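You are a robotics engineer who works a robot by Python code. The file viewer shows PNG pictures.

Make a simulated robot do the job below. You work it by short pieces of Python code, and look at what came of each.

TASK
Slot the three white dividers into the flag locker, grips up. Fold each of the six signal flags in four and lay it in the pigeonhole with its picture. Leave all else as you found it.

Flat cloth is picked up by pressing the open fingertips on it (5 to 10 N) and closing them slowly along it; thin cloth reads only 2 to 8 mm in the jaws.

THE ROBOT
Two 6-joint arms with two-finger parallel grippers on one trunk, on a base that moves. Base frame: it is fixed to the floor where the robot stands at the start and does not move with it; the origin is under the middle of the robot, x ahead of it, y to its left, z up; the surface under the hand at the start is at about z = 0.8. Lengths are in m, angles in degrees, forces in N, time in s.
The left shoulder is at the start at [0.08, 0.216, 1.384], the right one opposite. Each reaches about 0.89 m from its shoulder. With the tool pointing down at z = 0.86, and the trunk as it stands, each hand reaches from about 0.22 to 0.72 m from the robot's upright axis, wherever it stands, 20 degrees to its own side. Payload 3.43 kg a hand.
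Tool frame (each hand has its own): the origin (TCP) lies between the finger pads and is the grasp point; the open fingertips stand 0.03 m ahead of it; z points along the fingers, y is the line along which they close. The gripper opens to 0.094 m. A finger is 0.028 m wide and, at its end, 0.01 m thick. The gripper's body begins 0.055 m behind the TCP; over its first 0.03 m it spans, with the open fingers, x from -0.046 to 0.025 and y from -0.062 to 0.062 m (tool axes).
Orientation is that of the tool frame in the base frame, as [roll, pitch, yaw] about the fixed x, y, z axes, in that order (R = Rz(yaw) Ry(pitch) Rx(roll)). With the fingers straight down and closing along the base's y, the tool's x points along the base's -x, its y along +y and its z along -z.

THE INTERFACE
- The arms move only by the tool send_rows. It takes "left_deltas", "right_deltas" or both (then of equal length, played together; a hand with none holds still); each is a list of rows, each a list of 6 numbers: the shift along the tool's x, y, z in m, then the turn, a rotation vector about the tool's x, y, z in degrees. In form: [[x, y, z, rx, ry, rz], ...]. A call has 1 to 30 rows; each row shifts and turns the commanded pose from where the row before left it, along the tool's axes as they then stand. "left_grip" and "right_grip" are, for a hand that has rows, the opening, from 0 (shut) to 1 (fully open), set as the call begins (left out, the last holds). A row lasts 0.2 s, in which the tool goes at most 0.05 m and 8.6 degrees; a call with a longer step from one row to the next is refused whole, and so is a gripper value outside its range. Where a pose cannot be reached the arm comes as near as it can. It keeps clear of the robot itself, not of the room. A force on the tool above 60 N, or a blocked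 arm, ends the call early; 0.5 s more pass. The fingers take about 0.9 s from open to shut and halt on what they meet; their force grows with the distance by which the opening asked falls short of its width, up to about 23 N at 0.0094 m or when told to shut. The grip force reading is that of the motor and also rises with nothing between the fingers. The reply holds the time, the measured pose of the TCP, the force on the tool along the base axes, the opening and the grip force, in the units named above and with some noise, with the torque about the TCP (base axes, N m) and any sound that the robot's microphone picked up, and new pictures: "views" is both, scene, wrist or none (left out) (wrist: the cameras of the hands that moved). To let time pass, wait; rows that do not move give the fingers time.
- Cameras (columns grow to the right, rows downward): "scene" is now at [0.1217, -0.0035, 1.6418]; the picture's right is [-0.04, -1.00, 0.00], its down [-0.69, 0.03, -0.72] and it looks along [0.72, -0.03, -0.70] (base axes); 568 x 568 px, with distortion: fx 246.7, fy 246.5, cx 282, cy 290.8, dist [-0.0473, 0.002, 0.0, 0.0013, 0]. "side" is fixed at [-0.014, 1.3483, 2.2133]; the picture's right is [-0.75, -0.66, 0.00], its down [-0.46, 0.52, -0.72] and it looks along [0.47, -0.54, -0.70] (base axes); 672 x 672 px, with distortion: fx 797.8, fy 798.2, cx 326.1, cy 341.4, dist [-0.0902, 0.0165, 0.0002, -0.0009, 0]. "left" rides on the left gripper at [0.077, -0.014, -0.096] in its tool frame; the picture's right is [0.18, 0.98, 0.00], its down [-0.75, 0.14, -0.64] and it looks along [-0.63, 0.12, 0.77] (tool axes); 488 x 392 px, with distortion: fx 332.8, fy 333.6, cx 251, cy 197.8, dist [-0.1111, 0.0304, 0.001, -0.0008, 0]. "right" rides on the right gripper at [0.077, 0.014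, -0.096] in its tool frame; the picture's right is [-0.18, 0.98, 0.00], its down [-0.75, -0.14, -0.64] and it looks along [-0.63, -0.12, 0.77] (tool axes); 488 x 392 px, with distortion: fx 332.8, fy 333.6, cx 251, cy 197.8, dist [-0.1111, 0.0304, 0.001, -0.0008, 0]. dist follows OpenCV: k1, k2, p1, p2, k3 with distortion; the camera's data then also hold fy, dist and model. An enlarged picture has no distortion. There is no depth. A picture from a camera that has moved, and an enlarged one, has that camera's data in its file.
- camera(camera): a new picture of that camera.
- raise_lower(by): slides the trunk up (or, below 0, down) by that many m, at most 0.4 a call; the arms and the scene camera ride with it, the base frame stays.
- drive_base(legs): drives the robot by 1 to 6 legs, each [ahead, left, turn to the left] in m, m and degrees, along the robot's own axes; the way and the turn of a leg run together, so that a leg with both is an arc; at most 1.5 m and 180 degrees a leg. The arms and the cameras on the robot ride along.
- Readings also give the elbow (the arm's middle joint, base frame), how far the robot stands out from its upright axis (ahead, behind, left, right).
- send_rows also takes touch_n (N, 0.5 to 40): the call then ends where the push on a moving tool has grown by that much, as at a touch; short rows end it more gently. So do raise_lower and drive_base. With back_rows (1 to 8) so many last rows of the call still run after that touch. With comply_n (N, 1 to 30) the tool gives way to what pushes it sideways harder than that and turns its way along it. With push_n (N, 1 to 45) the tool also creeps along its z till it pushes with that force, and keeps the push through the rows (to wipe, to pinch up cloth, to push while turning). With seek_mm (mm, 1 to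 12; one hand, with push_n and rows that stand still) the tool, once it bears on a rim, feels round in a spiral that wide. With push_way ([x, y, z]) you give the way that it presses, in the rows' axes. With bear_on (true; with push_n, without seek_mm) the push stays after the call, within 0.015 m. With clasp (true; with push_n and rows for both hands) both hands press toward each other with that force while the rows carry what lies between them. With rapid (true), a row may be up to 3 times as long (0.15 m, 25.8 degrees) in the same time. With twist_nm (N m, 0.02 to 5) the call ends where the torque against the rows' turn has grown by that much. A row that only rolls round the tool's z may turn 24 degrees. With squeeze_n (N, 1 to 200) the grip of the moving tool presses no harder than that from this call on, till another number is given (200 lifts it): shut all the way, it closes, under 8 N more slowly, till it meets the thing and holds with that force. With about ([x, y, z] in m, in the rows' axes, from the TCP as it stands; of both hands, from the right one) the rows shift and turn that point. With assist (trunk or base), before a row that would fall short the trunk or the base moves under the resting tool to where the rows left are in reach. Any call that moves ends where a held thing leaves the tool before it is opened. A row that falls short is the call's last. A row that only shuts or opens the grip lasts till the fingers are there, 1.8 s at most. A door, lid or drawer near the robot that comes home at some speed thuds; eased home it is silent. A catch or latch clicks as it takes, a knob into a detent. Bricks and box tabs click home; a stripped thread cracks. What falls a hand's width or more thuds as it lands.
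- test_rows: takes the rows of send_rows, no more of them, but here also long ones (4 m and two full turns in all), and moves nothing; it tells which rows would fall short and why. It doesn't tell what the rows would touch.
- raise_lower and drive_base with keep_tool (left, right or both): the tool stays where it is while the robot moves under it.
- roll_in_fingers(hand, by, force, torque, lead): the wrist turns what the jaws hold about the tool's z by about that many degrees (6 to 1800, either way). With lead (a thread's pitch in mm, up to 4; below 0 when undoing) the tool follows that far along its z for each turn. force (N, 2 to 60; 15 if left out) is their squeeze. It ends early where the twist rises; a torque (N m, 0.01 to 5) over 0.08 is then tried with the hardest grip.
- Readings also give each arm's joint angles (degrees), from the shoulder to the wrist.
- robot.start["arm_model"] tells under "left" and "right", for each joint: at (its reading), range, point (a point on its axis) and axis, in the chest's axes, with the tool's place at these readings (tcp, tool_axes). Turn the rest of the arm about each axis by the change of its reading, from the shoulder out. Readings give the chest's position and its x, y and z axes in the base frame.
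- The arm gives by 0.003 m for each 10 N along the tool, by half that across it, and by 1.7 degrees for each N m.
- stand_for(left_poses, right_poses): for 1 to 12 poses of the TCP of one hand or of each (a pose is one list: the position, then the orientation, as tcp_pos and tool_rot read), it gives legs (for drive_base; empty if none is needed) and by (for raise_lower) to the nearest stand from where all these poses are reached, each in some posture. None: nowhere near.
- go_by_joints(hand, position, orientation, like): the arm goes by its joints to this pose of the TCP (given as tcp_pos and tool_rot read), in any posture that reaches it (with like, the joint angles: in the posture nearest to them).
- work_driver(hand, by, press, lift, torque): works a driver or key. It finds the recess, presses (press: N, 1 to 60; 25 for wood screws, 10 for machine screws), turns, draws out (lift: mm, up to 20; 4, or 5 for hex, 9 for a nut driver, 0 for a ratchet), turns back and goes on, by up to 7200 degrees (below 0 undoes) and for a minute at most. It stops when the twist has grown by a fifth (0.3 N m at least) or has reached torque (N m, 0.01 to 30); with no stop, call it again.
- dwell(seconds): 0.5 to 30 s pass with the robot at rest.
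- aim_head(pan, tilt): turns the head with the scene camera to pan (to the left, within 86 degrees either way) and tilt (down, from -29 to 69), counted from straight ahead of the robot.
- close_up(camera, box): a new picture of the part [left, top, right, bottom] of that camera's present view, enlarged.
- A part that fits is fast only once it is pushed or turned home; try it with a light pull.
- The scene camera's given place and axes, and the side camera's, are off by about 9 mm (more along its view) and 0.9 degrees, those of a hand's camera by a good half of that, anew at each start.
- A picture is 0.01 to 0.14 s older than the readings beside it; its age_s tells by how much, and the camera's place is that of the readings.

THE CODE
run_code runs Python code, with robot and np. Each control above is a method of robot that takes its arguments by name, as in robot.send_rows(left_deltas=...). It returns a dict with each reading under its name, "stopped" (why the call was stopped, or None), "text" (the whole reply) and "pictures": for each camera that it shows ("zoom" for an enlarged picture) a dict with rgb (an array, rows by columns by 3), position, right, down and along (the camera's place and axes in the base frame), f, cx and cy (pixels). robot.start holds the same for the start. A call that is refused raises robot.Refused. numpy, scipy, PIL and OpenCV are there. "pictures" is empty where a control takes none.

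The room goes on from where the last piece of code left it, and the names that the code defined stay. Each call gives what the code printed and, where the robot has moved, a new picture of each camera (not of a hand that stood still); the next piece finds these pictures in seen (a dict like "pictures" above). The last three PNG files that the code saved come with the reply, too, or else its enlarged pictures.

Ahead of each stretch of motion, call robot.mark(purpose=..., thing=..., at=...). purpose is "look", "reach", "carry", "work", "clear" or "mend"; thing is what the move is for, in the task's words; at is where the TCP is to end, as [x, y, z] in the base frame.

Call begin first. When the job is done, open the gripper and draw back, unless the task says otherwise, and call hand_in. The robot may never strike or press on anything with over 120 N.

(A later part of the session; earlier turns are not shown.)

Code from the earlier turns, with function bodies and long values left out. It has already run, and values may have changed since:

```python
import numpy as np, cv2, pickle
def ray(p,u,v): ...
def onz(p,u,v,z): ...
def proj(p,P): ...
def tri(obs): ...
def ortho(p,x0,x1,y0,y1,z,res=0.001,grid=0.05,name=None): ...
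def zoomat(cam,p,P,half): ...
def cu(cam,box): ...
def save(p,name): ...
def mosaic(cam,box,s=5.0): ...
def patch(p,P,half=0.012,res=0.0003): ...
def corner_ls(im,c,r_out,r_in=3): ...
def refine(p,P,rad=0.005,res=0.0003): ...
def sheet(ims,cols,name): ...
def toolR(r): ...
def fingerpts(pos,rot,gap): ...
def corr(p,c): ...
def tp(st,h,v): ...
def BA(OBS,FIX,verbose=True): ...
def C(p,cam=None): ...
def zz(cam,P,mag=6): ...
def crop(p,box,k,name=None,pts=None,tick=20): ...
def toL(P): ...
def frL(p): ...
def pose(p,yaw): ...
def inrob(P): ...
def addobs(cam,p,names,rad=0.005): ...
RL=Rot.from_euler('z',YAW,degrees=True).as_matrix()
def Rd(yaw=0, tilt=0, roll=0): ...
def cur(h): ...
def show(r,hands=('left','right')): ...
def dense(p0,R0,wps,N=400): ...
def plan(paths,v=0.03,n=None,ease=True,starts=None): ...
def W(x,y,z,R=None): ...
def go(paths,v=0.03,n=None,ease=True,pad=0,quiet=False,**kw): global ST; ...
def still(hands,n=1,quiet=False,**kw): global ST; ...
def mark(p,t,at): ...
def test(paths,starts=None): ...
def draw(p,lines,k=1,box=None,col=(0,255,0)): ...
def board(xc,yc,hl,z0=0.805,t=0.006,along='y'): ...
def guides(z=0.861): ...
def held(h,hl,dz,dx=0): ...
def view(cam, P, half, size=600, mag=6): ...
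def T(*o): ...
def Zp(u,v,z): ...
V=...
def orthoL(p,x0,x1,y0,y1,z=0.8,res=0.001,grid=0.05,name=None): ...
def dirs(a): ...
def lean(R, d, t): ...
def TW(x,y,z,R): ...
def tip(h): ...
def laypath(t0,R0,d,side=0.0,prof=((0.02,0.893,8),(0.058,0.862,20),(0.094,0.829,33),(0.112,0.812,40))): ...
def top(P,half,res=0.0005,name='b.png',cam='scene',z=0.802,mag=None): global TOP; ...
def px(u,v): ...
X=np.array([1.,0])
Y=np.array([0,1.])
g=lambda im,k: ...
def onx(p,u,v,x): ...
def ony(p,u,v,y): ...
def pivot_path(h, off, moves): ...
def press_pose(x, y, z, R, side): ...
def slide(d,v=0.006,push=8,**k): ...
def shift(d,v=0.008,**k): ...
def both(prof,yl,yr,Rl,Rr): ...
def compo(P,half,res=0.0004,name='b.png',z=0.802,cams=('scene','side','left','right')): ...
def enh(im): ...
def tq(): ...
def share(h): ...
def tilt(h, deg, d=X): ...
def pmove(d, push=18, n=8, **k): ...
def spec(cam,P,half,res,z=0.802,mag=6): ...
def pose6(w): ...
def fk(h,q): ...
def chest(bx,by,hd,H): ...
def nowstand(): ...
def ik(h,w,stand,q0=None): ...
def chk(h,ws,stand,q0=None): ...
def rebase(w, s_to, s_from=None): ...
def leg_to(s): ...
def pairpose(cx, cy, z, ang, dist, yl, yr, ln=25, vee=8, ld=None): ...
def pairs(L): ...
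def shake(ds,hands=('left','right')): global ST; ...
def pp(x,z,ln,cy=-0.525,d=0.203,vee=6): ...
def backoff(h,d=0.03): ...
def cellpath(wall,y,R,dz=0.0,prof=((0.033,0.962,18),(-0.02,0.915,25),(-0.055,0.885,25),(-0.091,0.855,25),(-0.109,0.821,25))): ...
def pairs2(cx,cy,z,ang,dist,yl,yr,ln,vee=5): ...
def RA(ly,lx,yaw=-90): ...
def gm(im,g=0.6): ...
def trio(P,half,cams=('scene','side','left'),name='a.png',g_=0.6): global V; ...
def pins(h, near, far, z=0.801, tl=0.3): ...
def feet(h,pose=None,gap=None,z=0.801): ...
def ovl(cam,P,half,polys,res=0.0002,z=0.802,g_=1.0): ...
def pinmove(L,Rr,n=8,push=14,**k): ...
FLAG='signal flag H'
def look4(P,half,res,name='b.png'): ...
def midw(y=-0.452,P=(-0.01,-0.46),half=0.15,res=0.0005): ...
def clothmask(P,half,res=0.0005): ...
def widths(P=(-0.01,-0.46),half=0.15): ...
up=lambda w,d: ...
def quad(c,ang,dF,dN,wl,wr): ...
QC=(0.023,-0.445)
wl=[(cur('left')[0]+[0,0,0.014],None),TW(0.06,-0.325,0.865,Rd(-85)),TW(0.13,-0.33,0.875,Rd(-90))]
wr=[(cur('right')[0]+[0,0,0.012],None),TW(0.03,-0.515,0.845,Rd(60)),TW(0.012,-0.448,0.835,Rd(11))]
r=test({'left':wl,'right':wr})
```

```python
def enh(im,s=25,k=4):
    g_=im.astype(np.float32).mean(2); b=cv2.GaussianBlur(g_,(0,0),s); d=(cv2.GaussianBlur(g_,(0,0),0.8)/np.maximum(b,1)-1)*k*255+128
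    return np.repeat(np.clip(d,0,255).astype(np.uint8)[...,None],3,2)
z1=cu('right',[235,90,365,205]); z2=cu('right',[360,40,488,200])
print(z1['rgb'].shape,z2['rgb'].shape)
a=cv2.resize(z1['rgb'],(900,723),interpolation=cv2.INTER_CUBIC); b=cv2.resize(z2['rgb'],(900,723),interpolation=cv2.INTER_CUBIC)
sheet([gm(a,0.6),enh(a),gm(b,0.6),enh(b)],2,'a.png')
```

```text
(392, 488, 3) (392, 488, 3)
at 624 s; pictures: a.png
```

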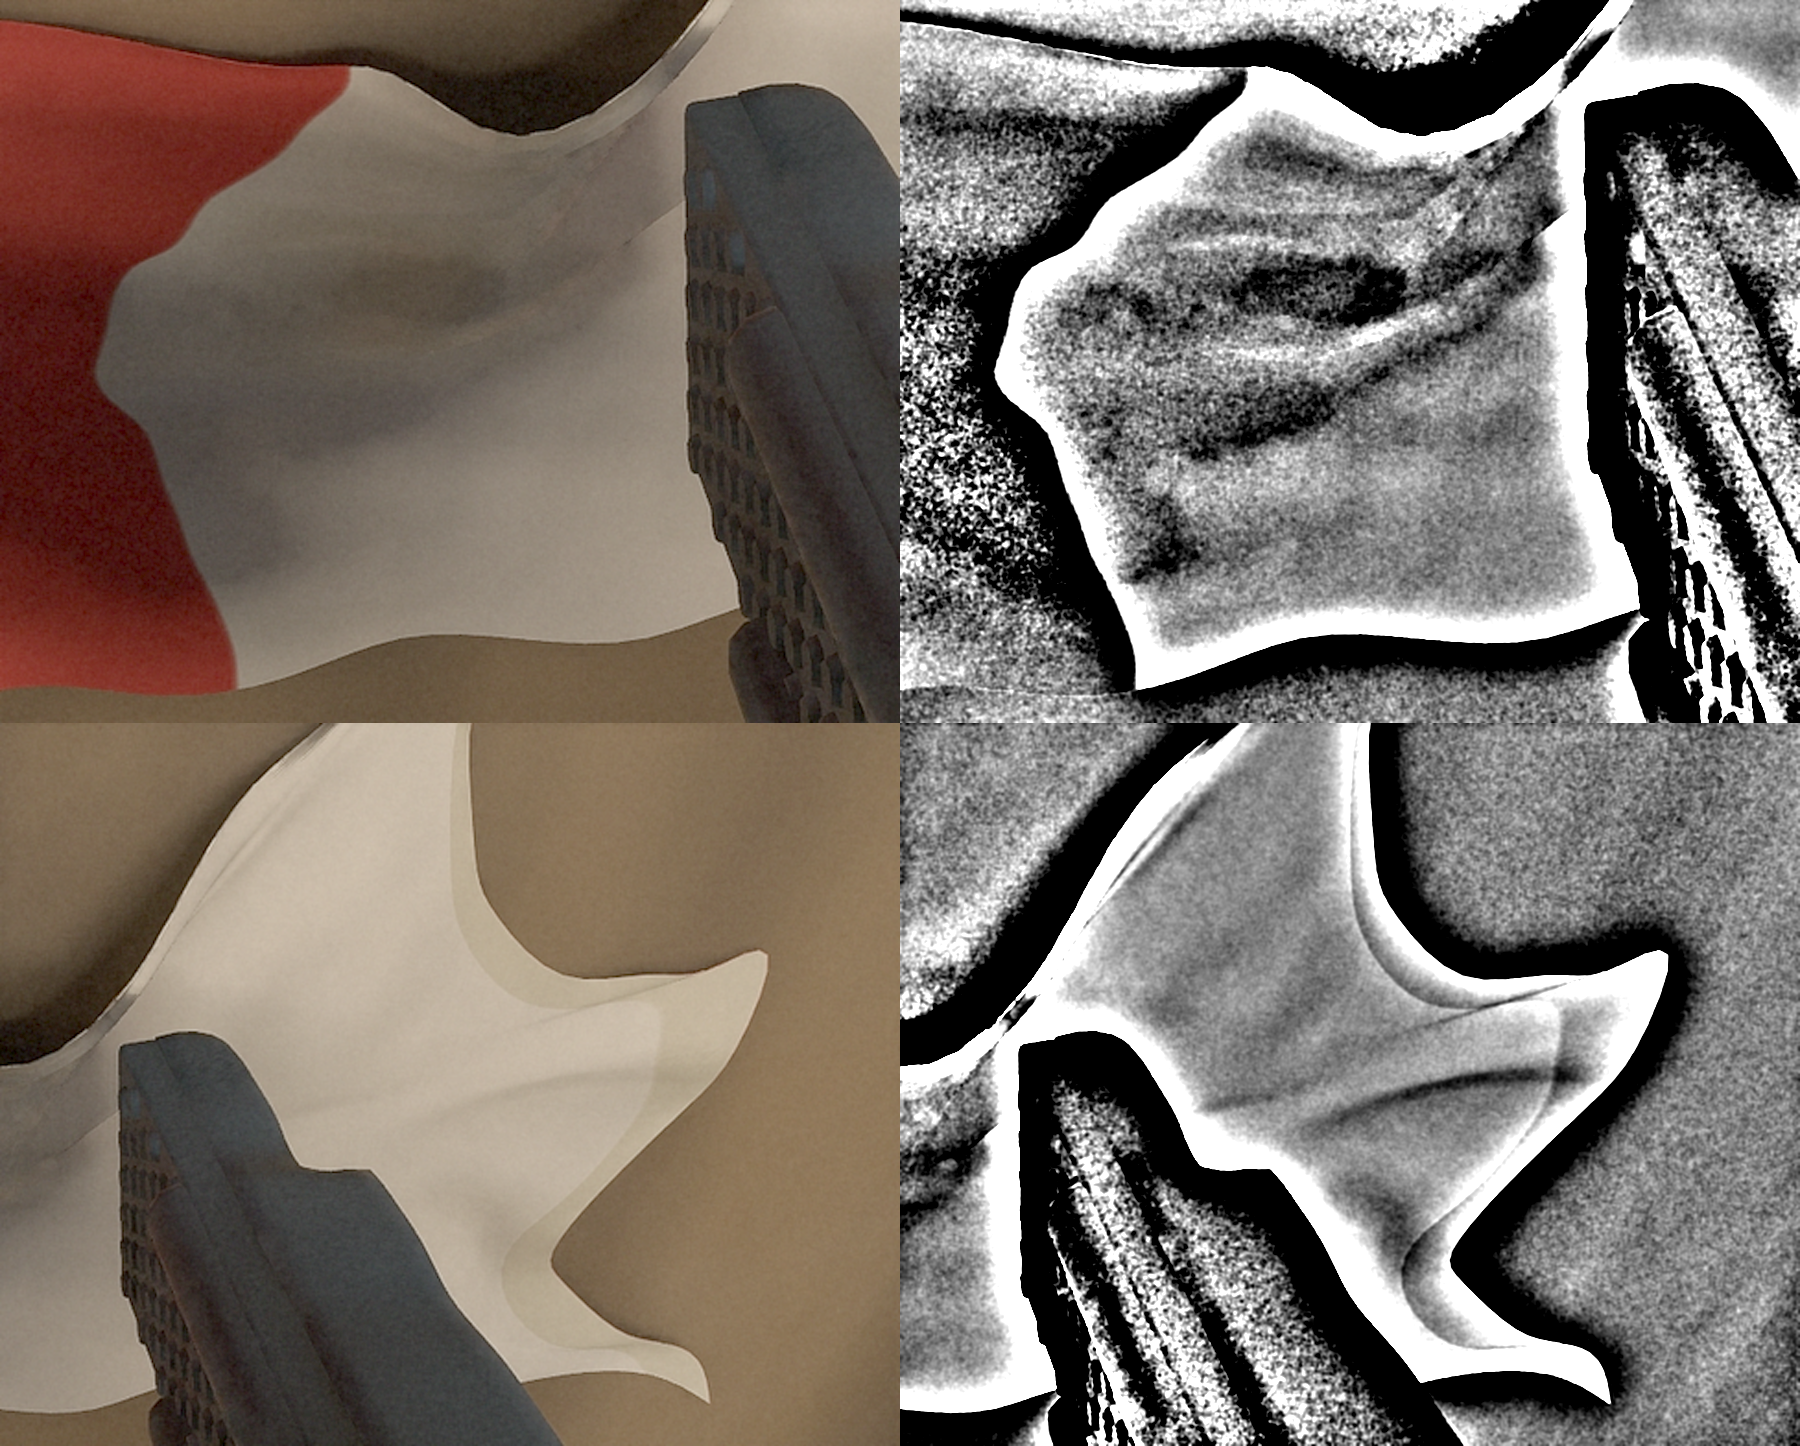

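```python
Rh=Rd(8)
mark('reach',FLAG,[0.034,-0.447,0.831])
go({'right':[TW(0.031,-0.447,0.818,Rh),TW(0.034,-0.447,0.804,Rh)]},v=0.012,quiet=True)
still(('right',),4,push_n=7); share('right')
mark('work',FLAG,[0.034,-0.447,0.831])
still(('right',),3,push_n=7,right_grip=0.6,squeeze_n=7.5)
trio([0.034,-0.447,0.81],0.08,cams=('side','left','right'))
```

```text
t=626.6 stop=None H=1.410 base=[0.3794, 0.1729, -7.1]
 right L=[ 0.0341 -0.447   0.831 ] rot=[-180.0, 0.0, -175.1] F=[-2.0, -1.6, 7.7] gap=0.0770 gf=0.2 J=[-39.0, 12.7, 0.0, 78.8, 0.0, -91.5, 27.0]
left_mean force: [-0.72, 0.33, -0.52]
right_mean force: [-0.76, -0.79, 3.58]
right joints allow a turn about the tool's z of: [140.0, -200.0]
right F [-2.  -1.6  7.7] M [-0.11  0.   -0.06] centre of load x 0.0078 y -0.0081  half span 0.0435
t=629.0 stop=None H=1.410 base=[0.3794, 0.1729, -7.1]
 right L=[ 0.0343 -0.447   0.831 ] rot=[180.0, 0.2, -175.1] F=[1.4, 0.3, 6.8] gap=0.0558 gf=1.1 J=[-39.0, 12.5, 0.0, 79.1, -0.1, -91.5, 26.9]
left_mean force: [-0.1, 0.12, -0.6]
right_mean force: [1.19, 0.24, 7.24]
right joints allow a turn about the tool's z of: [140.0, -200.0]
at 629 s; pictures: scene, right, side, a.png
```

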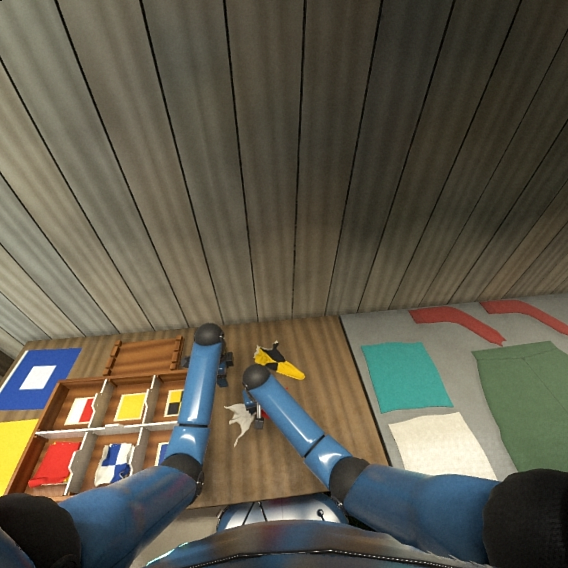

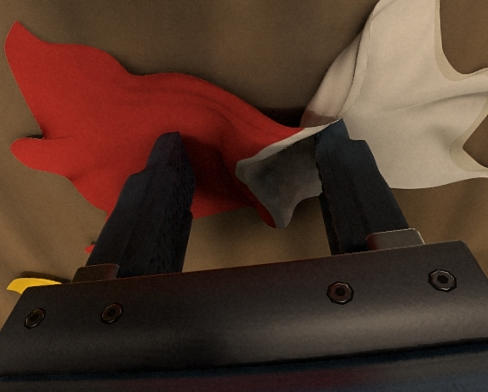

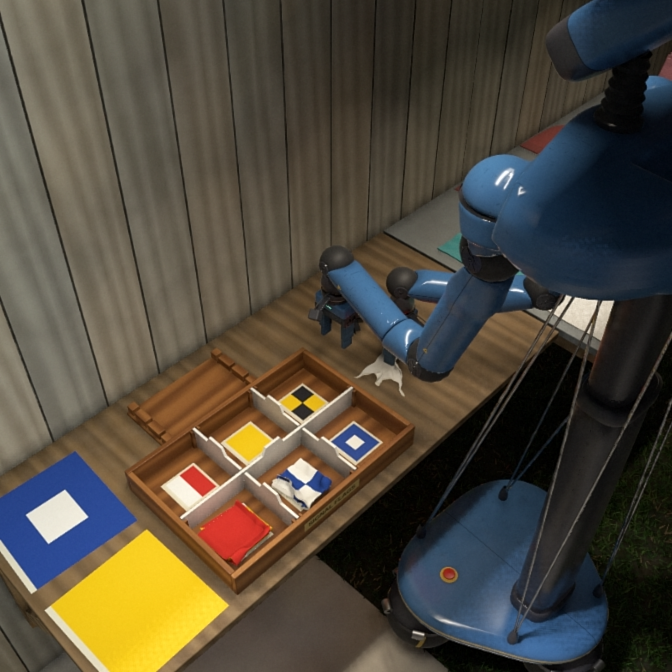

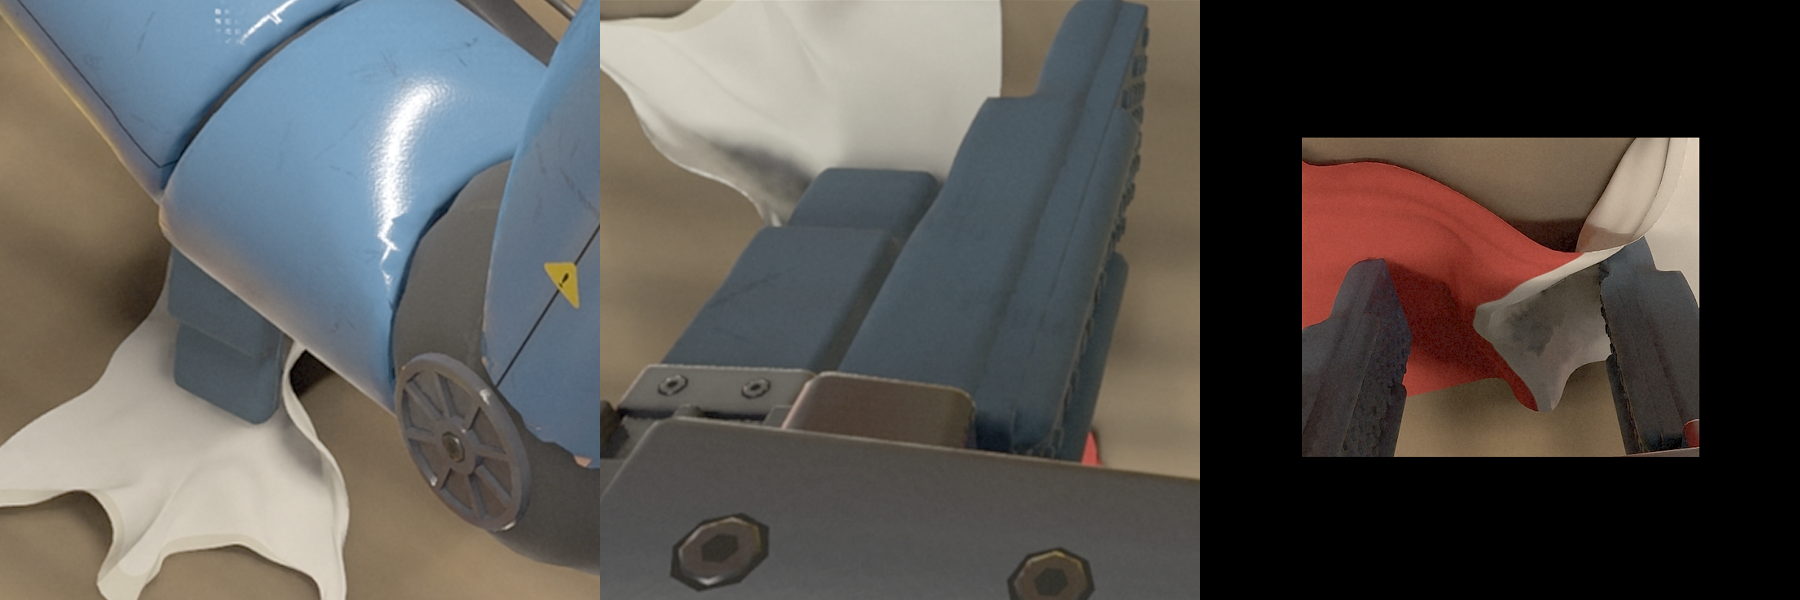

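```python
still(('right',),8,push_n=7,right_grip=0,squeeze_n=7.5)
t0=np.array([0.028,-0.42,0.905]); d=np.array([np.sin(np.radians(8)),-np.cos(np.radians(8))])
w0=[TW(0.033,-0.444,0.85,Rh),TW(*t0,Rh)]
lp=laypath(t0,Rh,d)
r=test({'right':w0+lp})
mark('work',FLAG,toL(w0[-1][0]))
go({'right':w0},v=0.018,squeeze_n=20)
trio([0.03,-0.43,0.85],0.11,cams=('scene','side','left'))
```

```text
t=634.6 stop=None H=1.410 base=[0.3794, 0.1729, -7.1]
 right L=[ 0.0344 -0.4472  0.831 ] rot=[179.9, 0.1, -175.4] F=[-0.3, 0.8, 5.1] gap=0.0064 gf=7.2 J=[-38.9, 12.6, 0.0, 79.0, 0.1, -91.5, 27.2]
left_mean force: [-0.24, 0.21, -0.73]
right_mean force: [-0.8, -0.82, 6.93]
right joints allow a turn about the tool's z of: [140.0, -200.0]
every row is in reach
t=636.8 stop=None H=1.410 base=[0.3794, 0.1729, -7.1]
 right L=[ 0.0274 -0.4199  0.9321] rot=[179.8, -0.4, -174.9] F=[1.8, 0.0, -3.2] gap=0.0062 gf=21.7 J=[-42.2, 15.4, 0.0, 93.3, 0.4, -108.9, 30.1]
right joints allow a turn about the tool's z of: [30.0, -200.0]
at 638 s; pictures: scene, right, side, a.png
```

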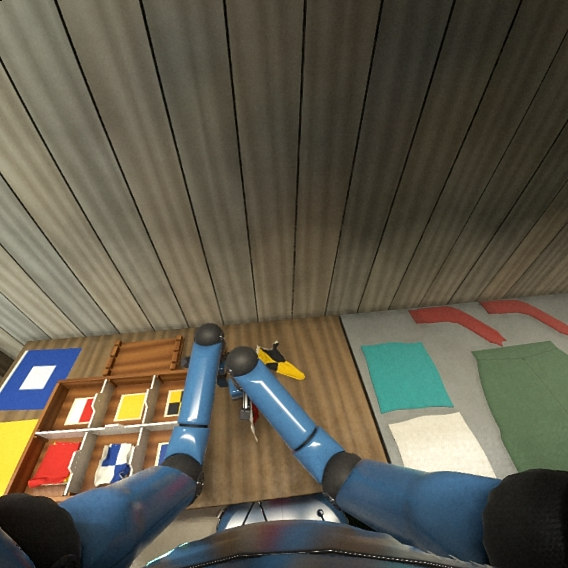

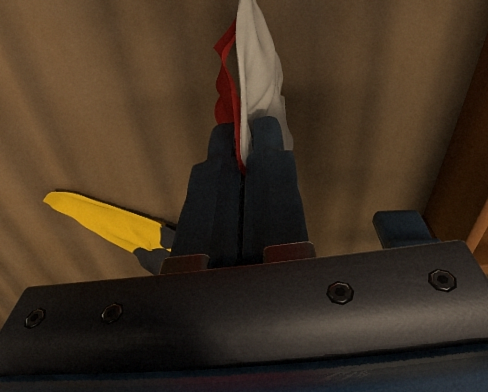

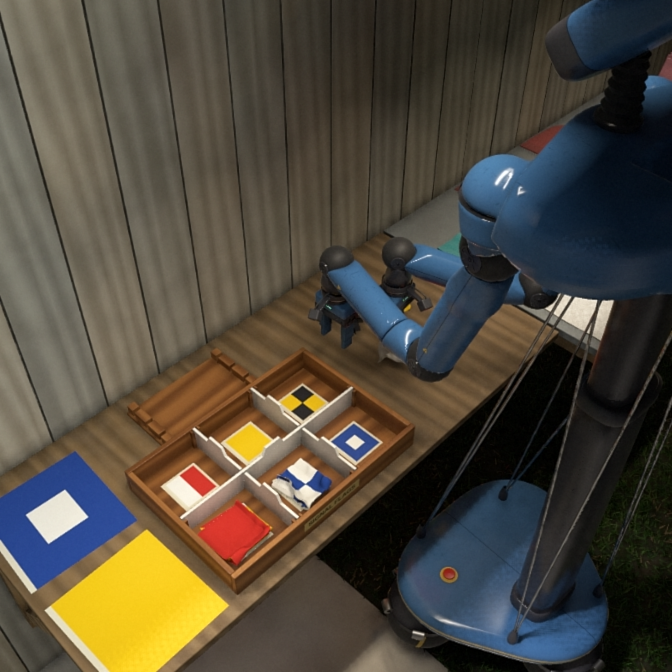

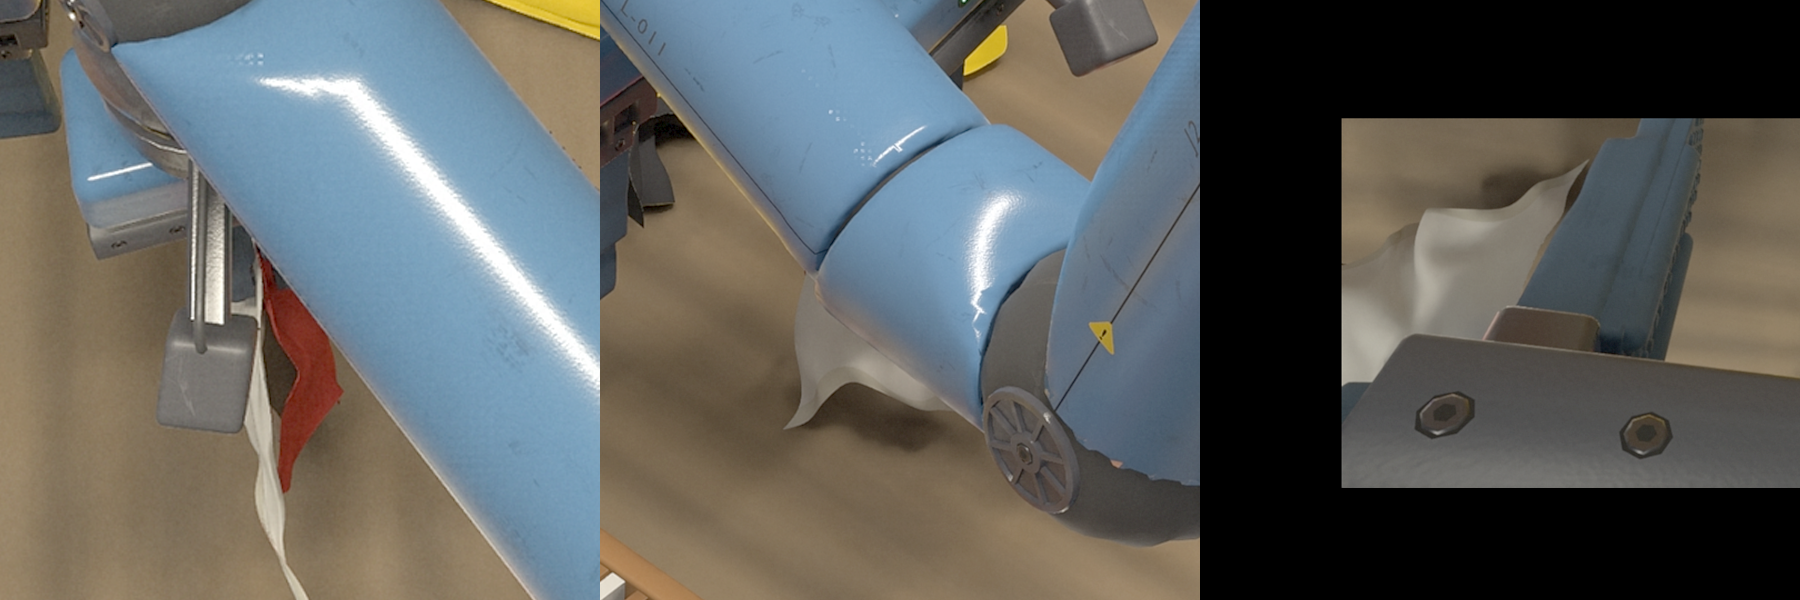

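```python
lp=laypath(t0,Rh,d,prof=((0.016,0.875,8),(0.048,0.848,20),(0.08,0.823,33),(0.097,0.812,40)))
mark('work',FLAG,toL(lp[-1][0]))
go({'right':lp},v=0.017)
mark('clear',FLAG,toL(lp[-1][0])+[0,-0.03,0.05])
still(('right',),2,right_grip=0.16,quiet=True)
b=backoff('right',0.036)
go({'right':[b,(b[0]+RL@np.array([0.01,-0.035,0.04]),lean(Rd(25),-d,25))]},v=0.02)
sheet([ovl(c,(0.03,-0.47),0.13,[],0.0005,g_=(0.7 if c=='right' else 1.0)) for c in('scene','side','left','right')],2,'b.png')
```

```text
t=641.0 stop=None H=1.410 base=[0.3794, 0.1729, -7.1]
 right L=[ 0.0448 -0.5361  0.8347] rot=[140.0, 0.1, -175.3] F=[2.6, 0.8, 1.2] gap=0.0062 gf=21.3 J=[-8.3, 5.3, 0.0, 80.5, 39.9, -88.9, -5.5]
right joints allow a turn about the tool's z of: [170.0, -160.0]
t=644.2 stop=None H=1.410 base=[0.3794, 0.1729, -7.1]
 right L=[ 0.0576 -0.5936  0.9031] rot=[156.0, 7.1, -159.8] F=[1.5, 1.6, 1.2] gap=0.0152 gf=0.0 J=[-6.4, 5.7, 0.0, 97.4, 25.7, -104.2, -16.3]
right joints allow a turn about the tool's z of: [180.0, -150.0]
at 644 s; pictures: scene, right, side, b.png
```

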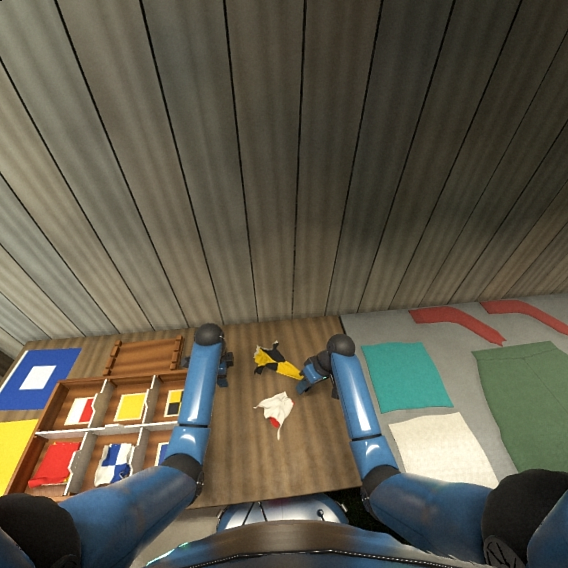

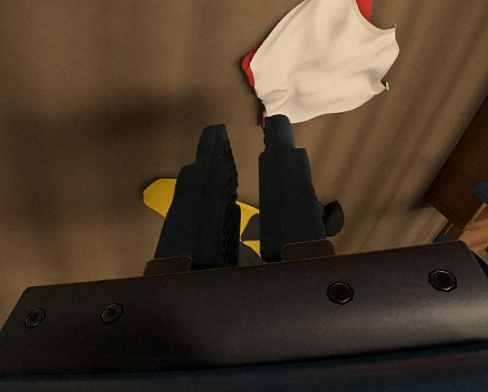

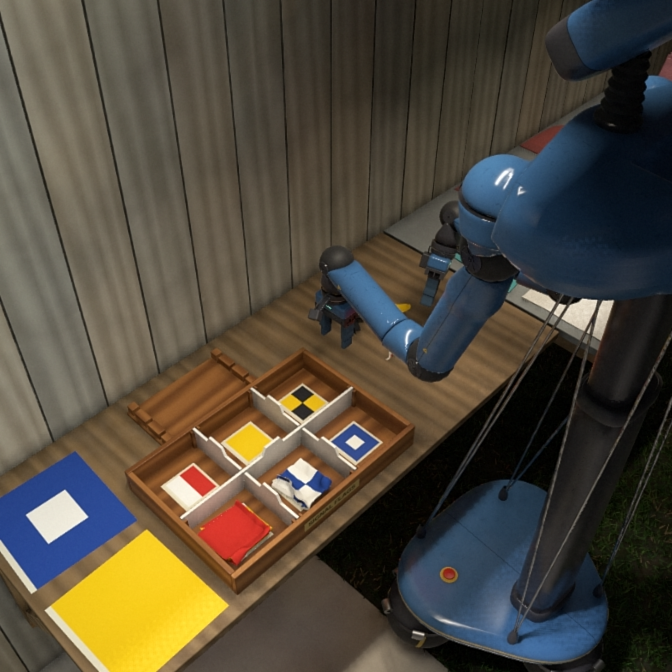

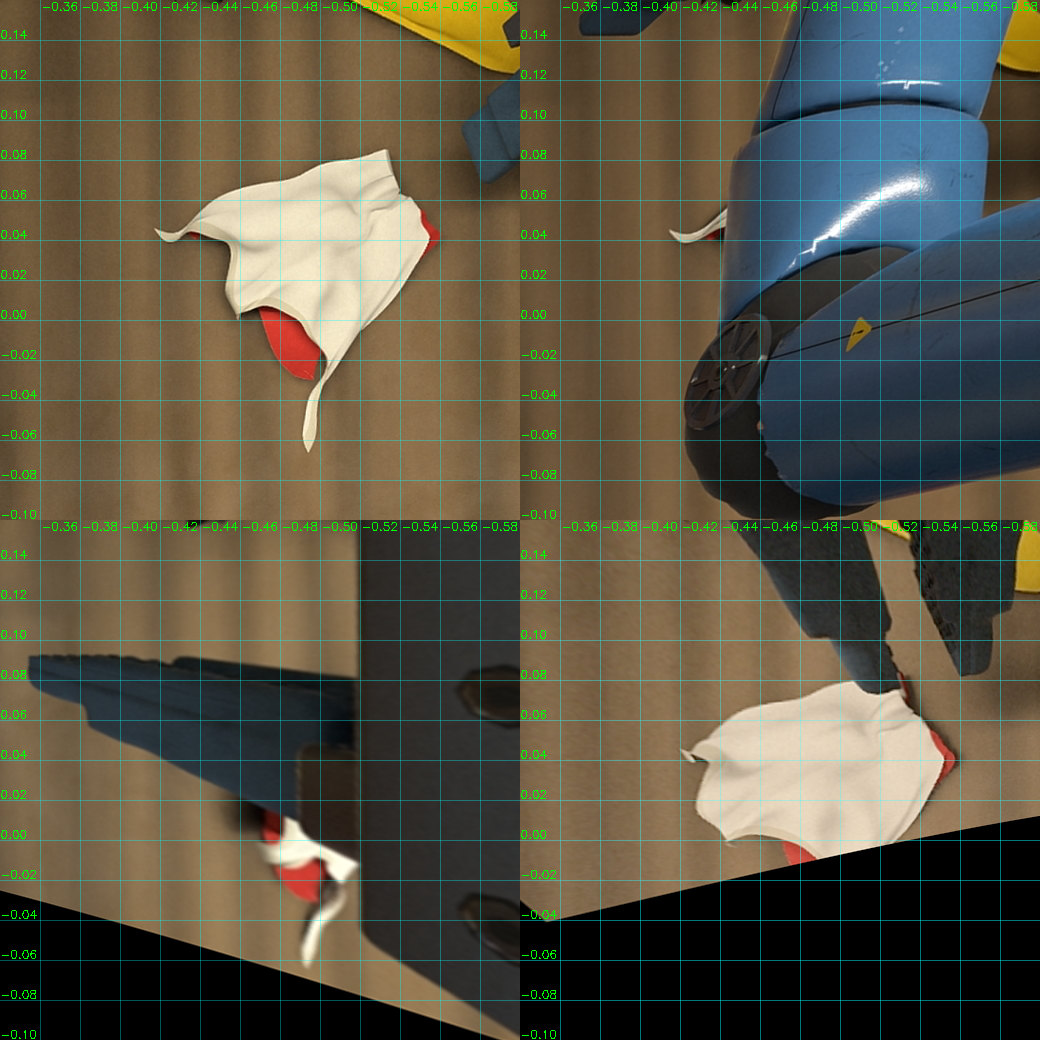

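```python
P=frL([0.205,-0.51,0.81])
vs=view('scene',P,0.125,800); vd=view('side',P,0.125,800)
sheet([gm(vs['rgb']),gm(vd['rgb'])],2,'a.png')
sheet([gm(ovl(c,(0.205,-0.52),0.12,[],0.0003)) for c in('scene','side')],2,'b.png')
```

```text
at 644 s; pictures: a.png, b.png
```

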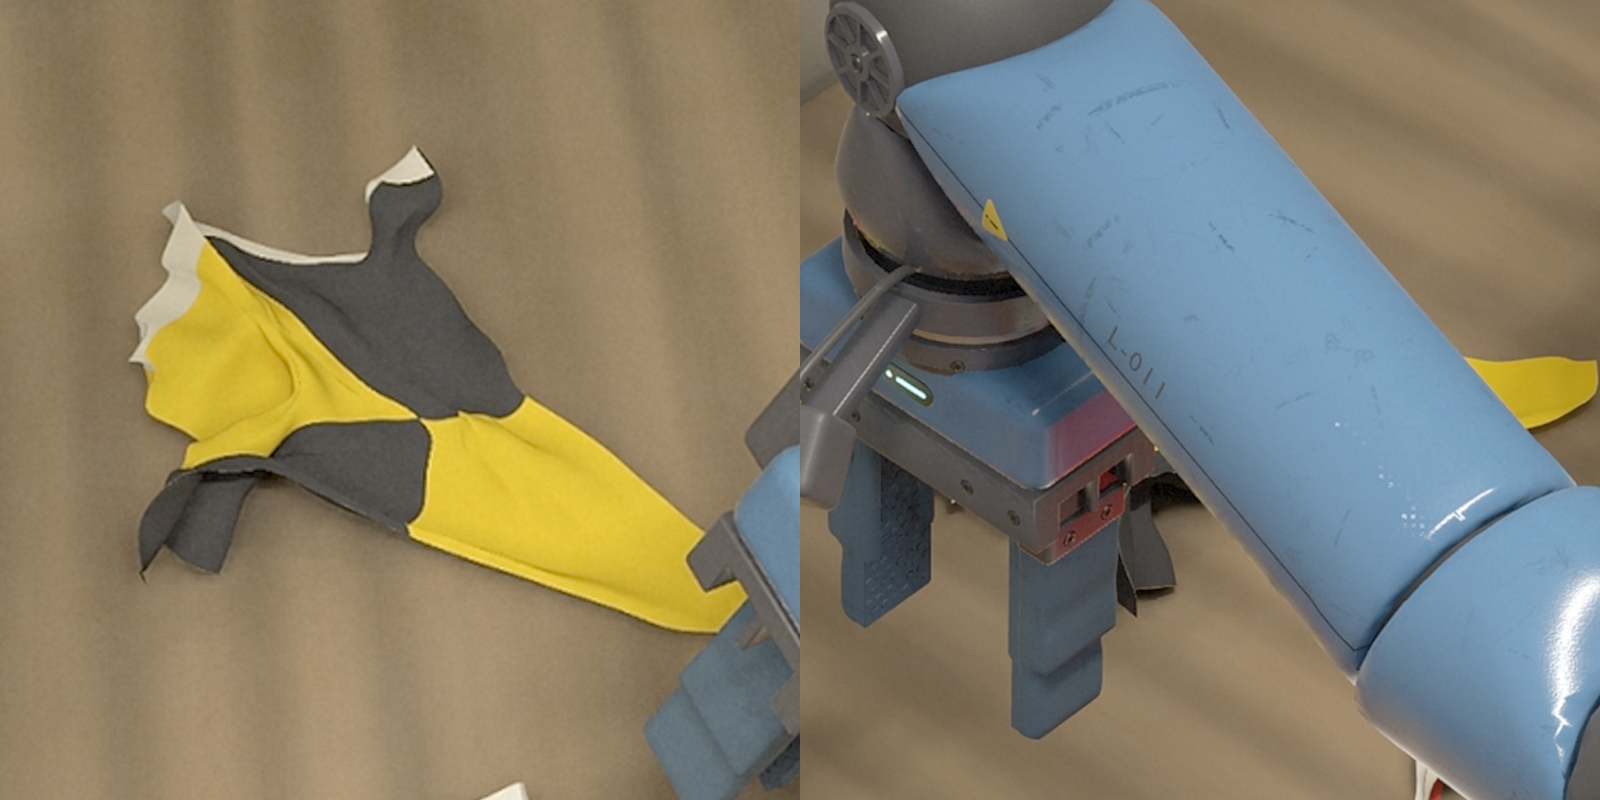

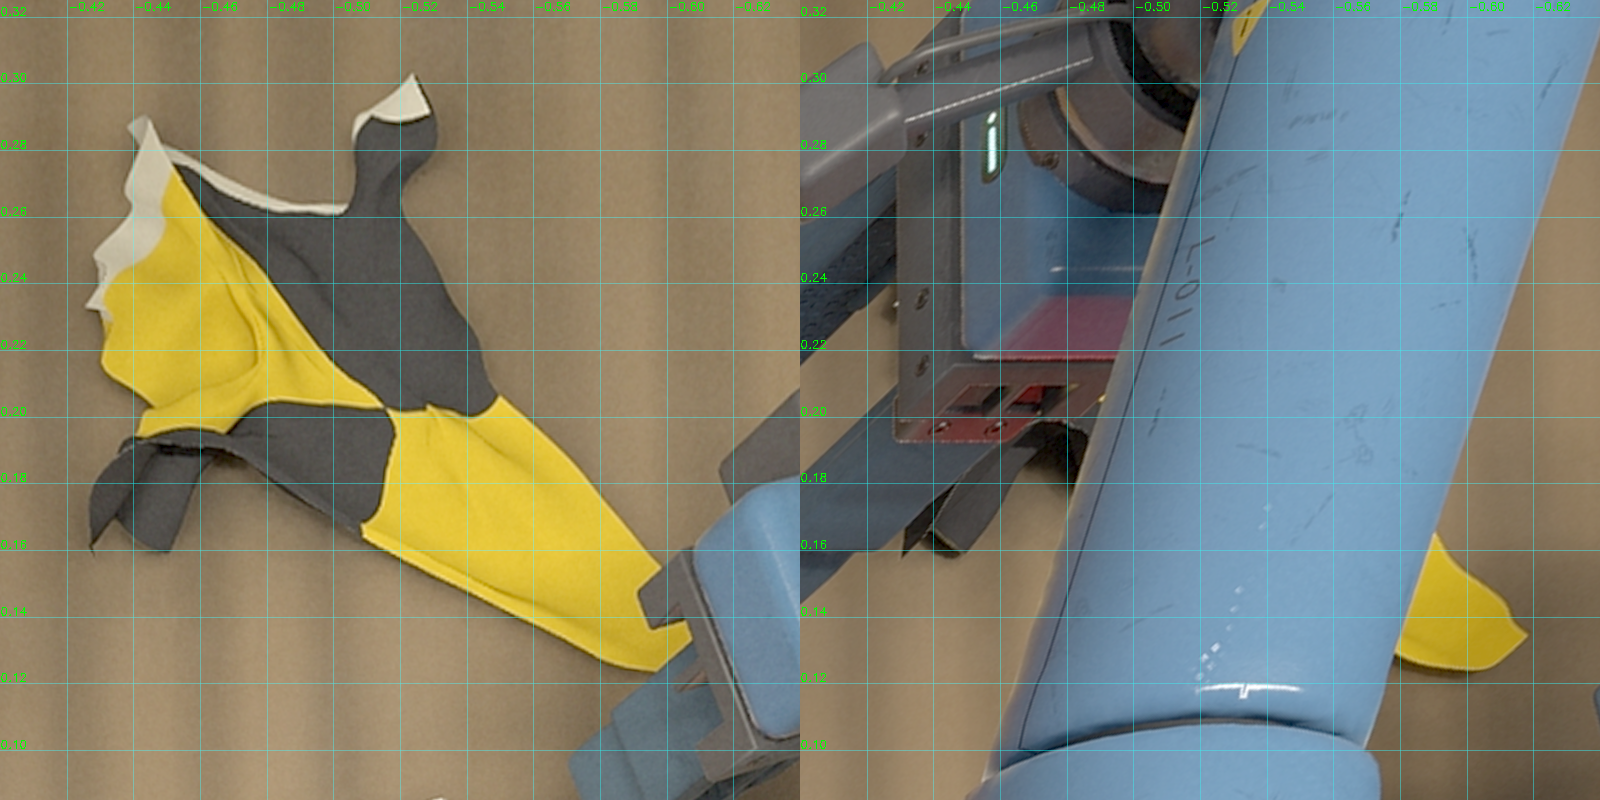

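```python
FLAG='signal flag L'
Rl=Rd(92)
w=[TW(0.14,-0.55,0.865,lean(Rd(60),Y,10)),TW(0.202,-0.512,0.84,Rl)]
r=test({'right':w+[TW(0.203,-0.512,0.801,Rl),TW(0.215,-0.512,0.885,lean(Rl,X,5))]})
if r['text'].startswith('every'):
    mark('reach',FLAG,toL(w[-1][0]))
    go({'right':w},v=0.03,right_grip=0.64)
    sheet([gm(ovl(c,(0.205,-0.52),0.12,feet('right'),0.0004)) for c in('scene','side','left','right')],2,'b.png')
```

```text
every row is in reach
t=647.5 stop=None H=1.410 base=[0.3794, 0.1729, -7.1]
 right L=[ 0.2018 -0.511   0.8692] rot=[179.8, 0.0, -90.7] F=[-1.1, -0.4, 0.3] gap=0.0606 gf=0.0 J=[-23.5, 35.6, 0.0, 49.8, 0.0, -85.6, -73.0]
right joints allow a turn about the tool's z of: [240.0, -100.0]
at 648 s; pictures: scene, right, side, b.png
```

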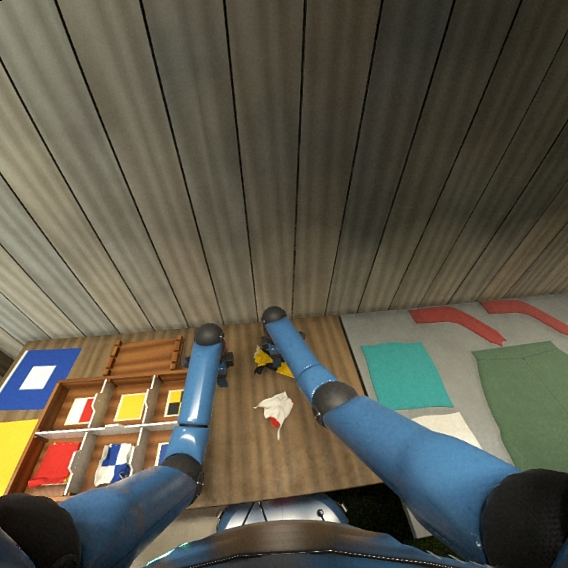

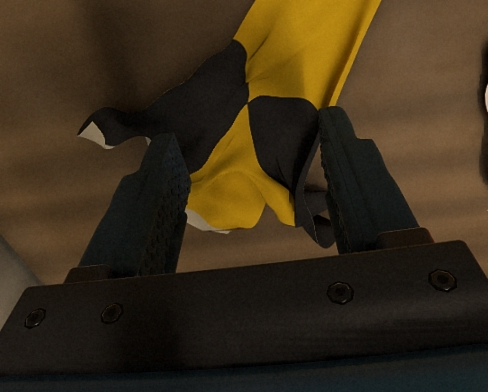

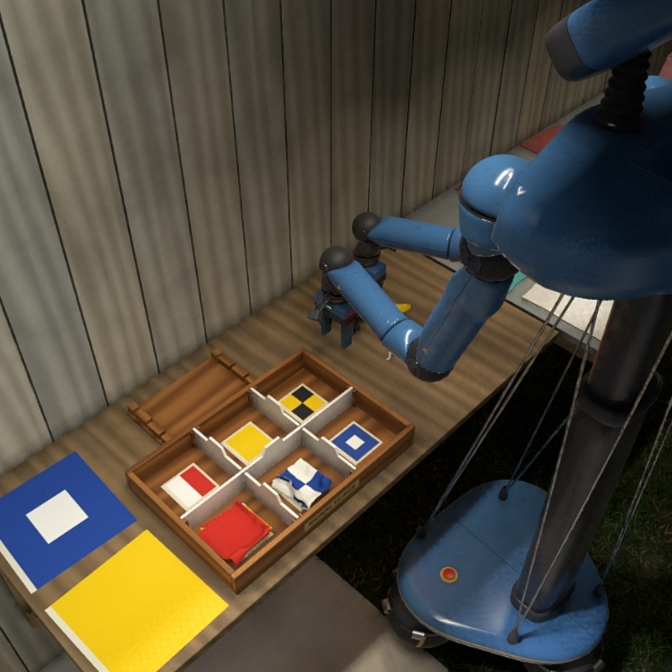

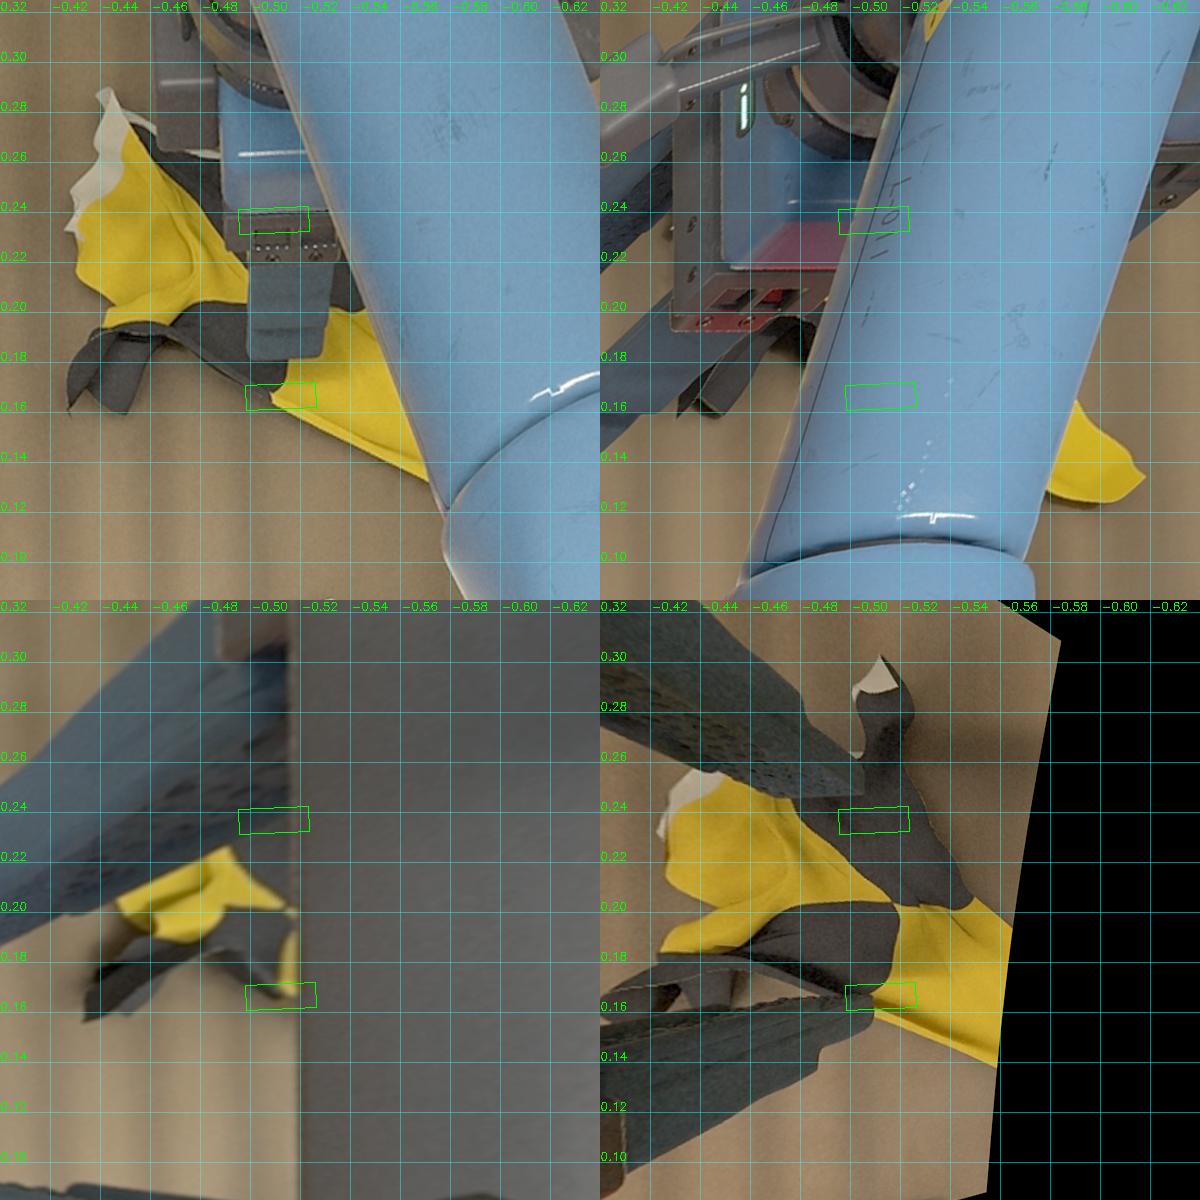

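```python
mark('reach',FLAG,[0.203,-0.514,0.831])
go({'right':[TW(0.203,-0.514,0.804,Rl)]},v=0.012,quiet=True)
still(('right',),4,push_n=7,quiet=True); share('right')
mark('work',FLAG,[0.203,-0.514,0.831])
still(('right',),3,push_n=7,right_grip=0.48,squeeze_n=7.5)
trio([0.203,-0.51,0.81],0.08,cams=('scene','left','right'))
```

```text
right F [ 2.3 -1.6  5.5] M [ 0.06  0.38 -0.01] centre of load x -0.0816 y 0.0196  half span 0.0348
t=652.6 stop=None H=1.410 base=[0.3795, 0.173, -7.1]
 right L=[ 0.2039 -0.5141  0.831 ] rot=[-179.9, 0.2, -91.3] F=[2.4, -0.8, 4.8] gap=0.0448 gf=0.0 J=[-23.0, 39.0, 0.0, 36.4, 0.2, -75.4, -72.9]
left_mean force: [-0.36, 0.51, -1.75]
right_mean force: [1.33, -1.11, 6.64]
right joints allow a turn about the tool's z of: [240.0, -100.0]
at 653 s; pictures: scene, right, side, a.png
```

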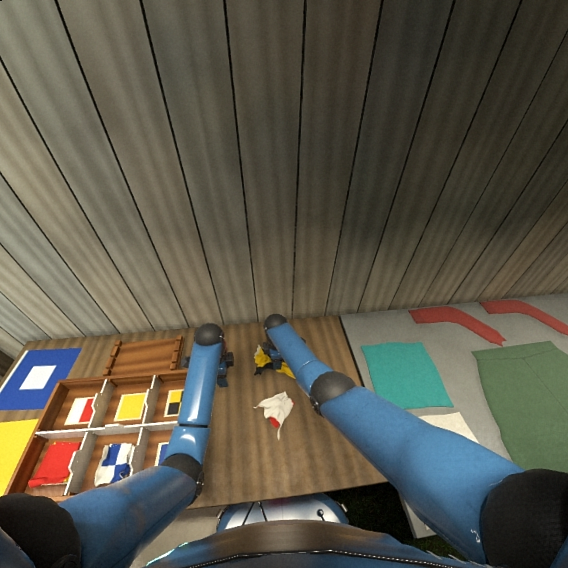

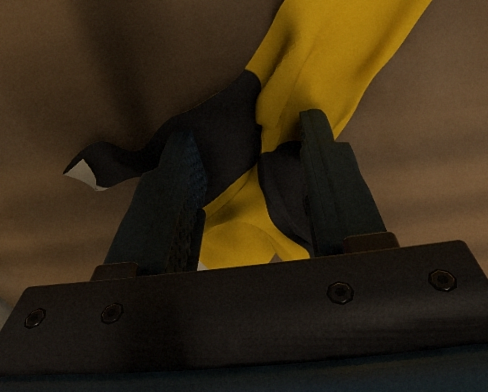

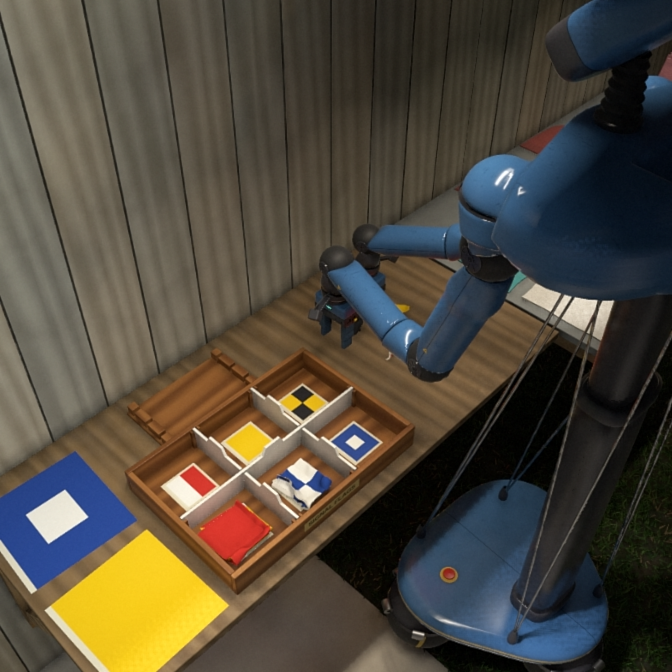

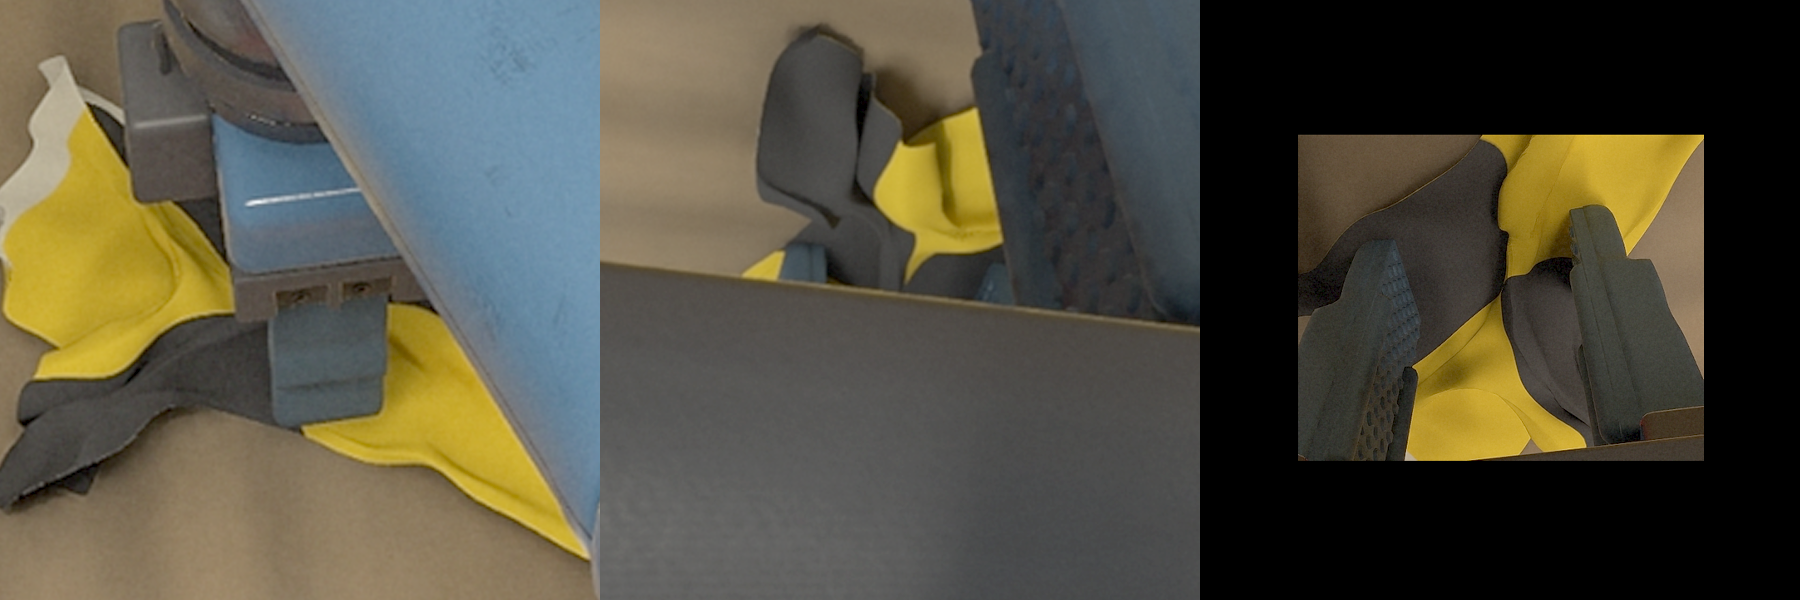

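```python
pr=C(robot.camera(camera='right')['pictures']['right'],'right')
for z in(0.801,0.806,0.811,0.816): print(z,toL(onz(V['right'],1505-1200,288,z)).round(4),toL(onz(V['left'],905-600,286,z)).round(4))
Q,e=tri([(V['right'],305,288),(V['left'],305,286)]); print(toL(Q),e)
z1=cu('right',[180,60,340,260]); z2=view('left',frL([0.203,-0.49,0.81]),0.04,600,mag=4)
sheet([gm(cv2.resize(z1['rgb'],(747,600),interpolation=cv2.INTER_CUBIC),0.5),np.pad(gm(z2['rgb'],0.5),((0,0),(0,147),(0,0)))],2,'a.png')
```

```text
0.801 [ 0.2018 -0.5077  0.801 ] [ 0.2068 -0.5156  0.801 ]
0.806 [ 0.2015 -0.511   0.806 ] [ 0.2045 -0.509   0.806 ]
0.811 [ 0.2011 -0.5142  0.811 ] [ 0.2022 -0.5024  0.811 ]
0.816 [ 0.2008 -0.5175  0.816 ] [ 0.1998 -0.4958  0.816 ]
[ 0.2031 -0.5099  0.8052] [0.0016, 0.0016]
at 653 s; pictures: a.png
```

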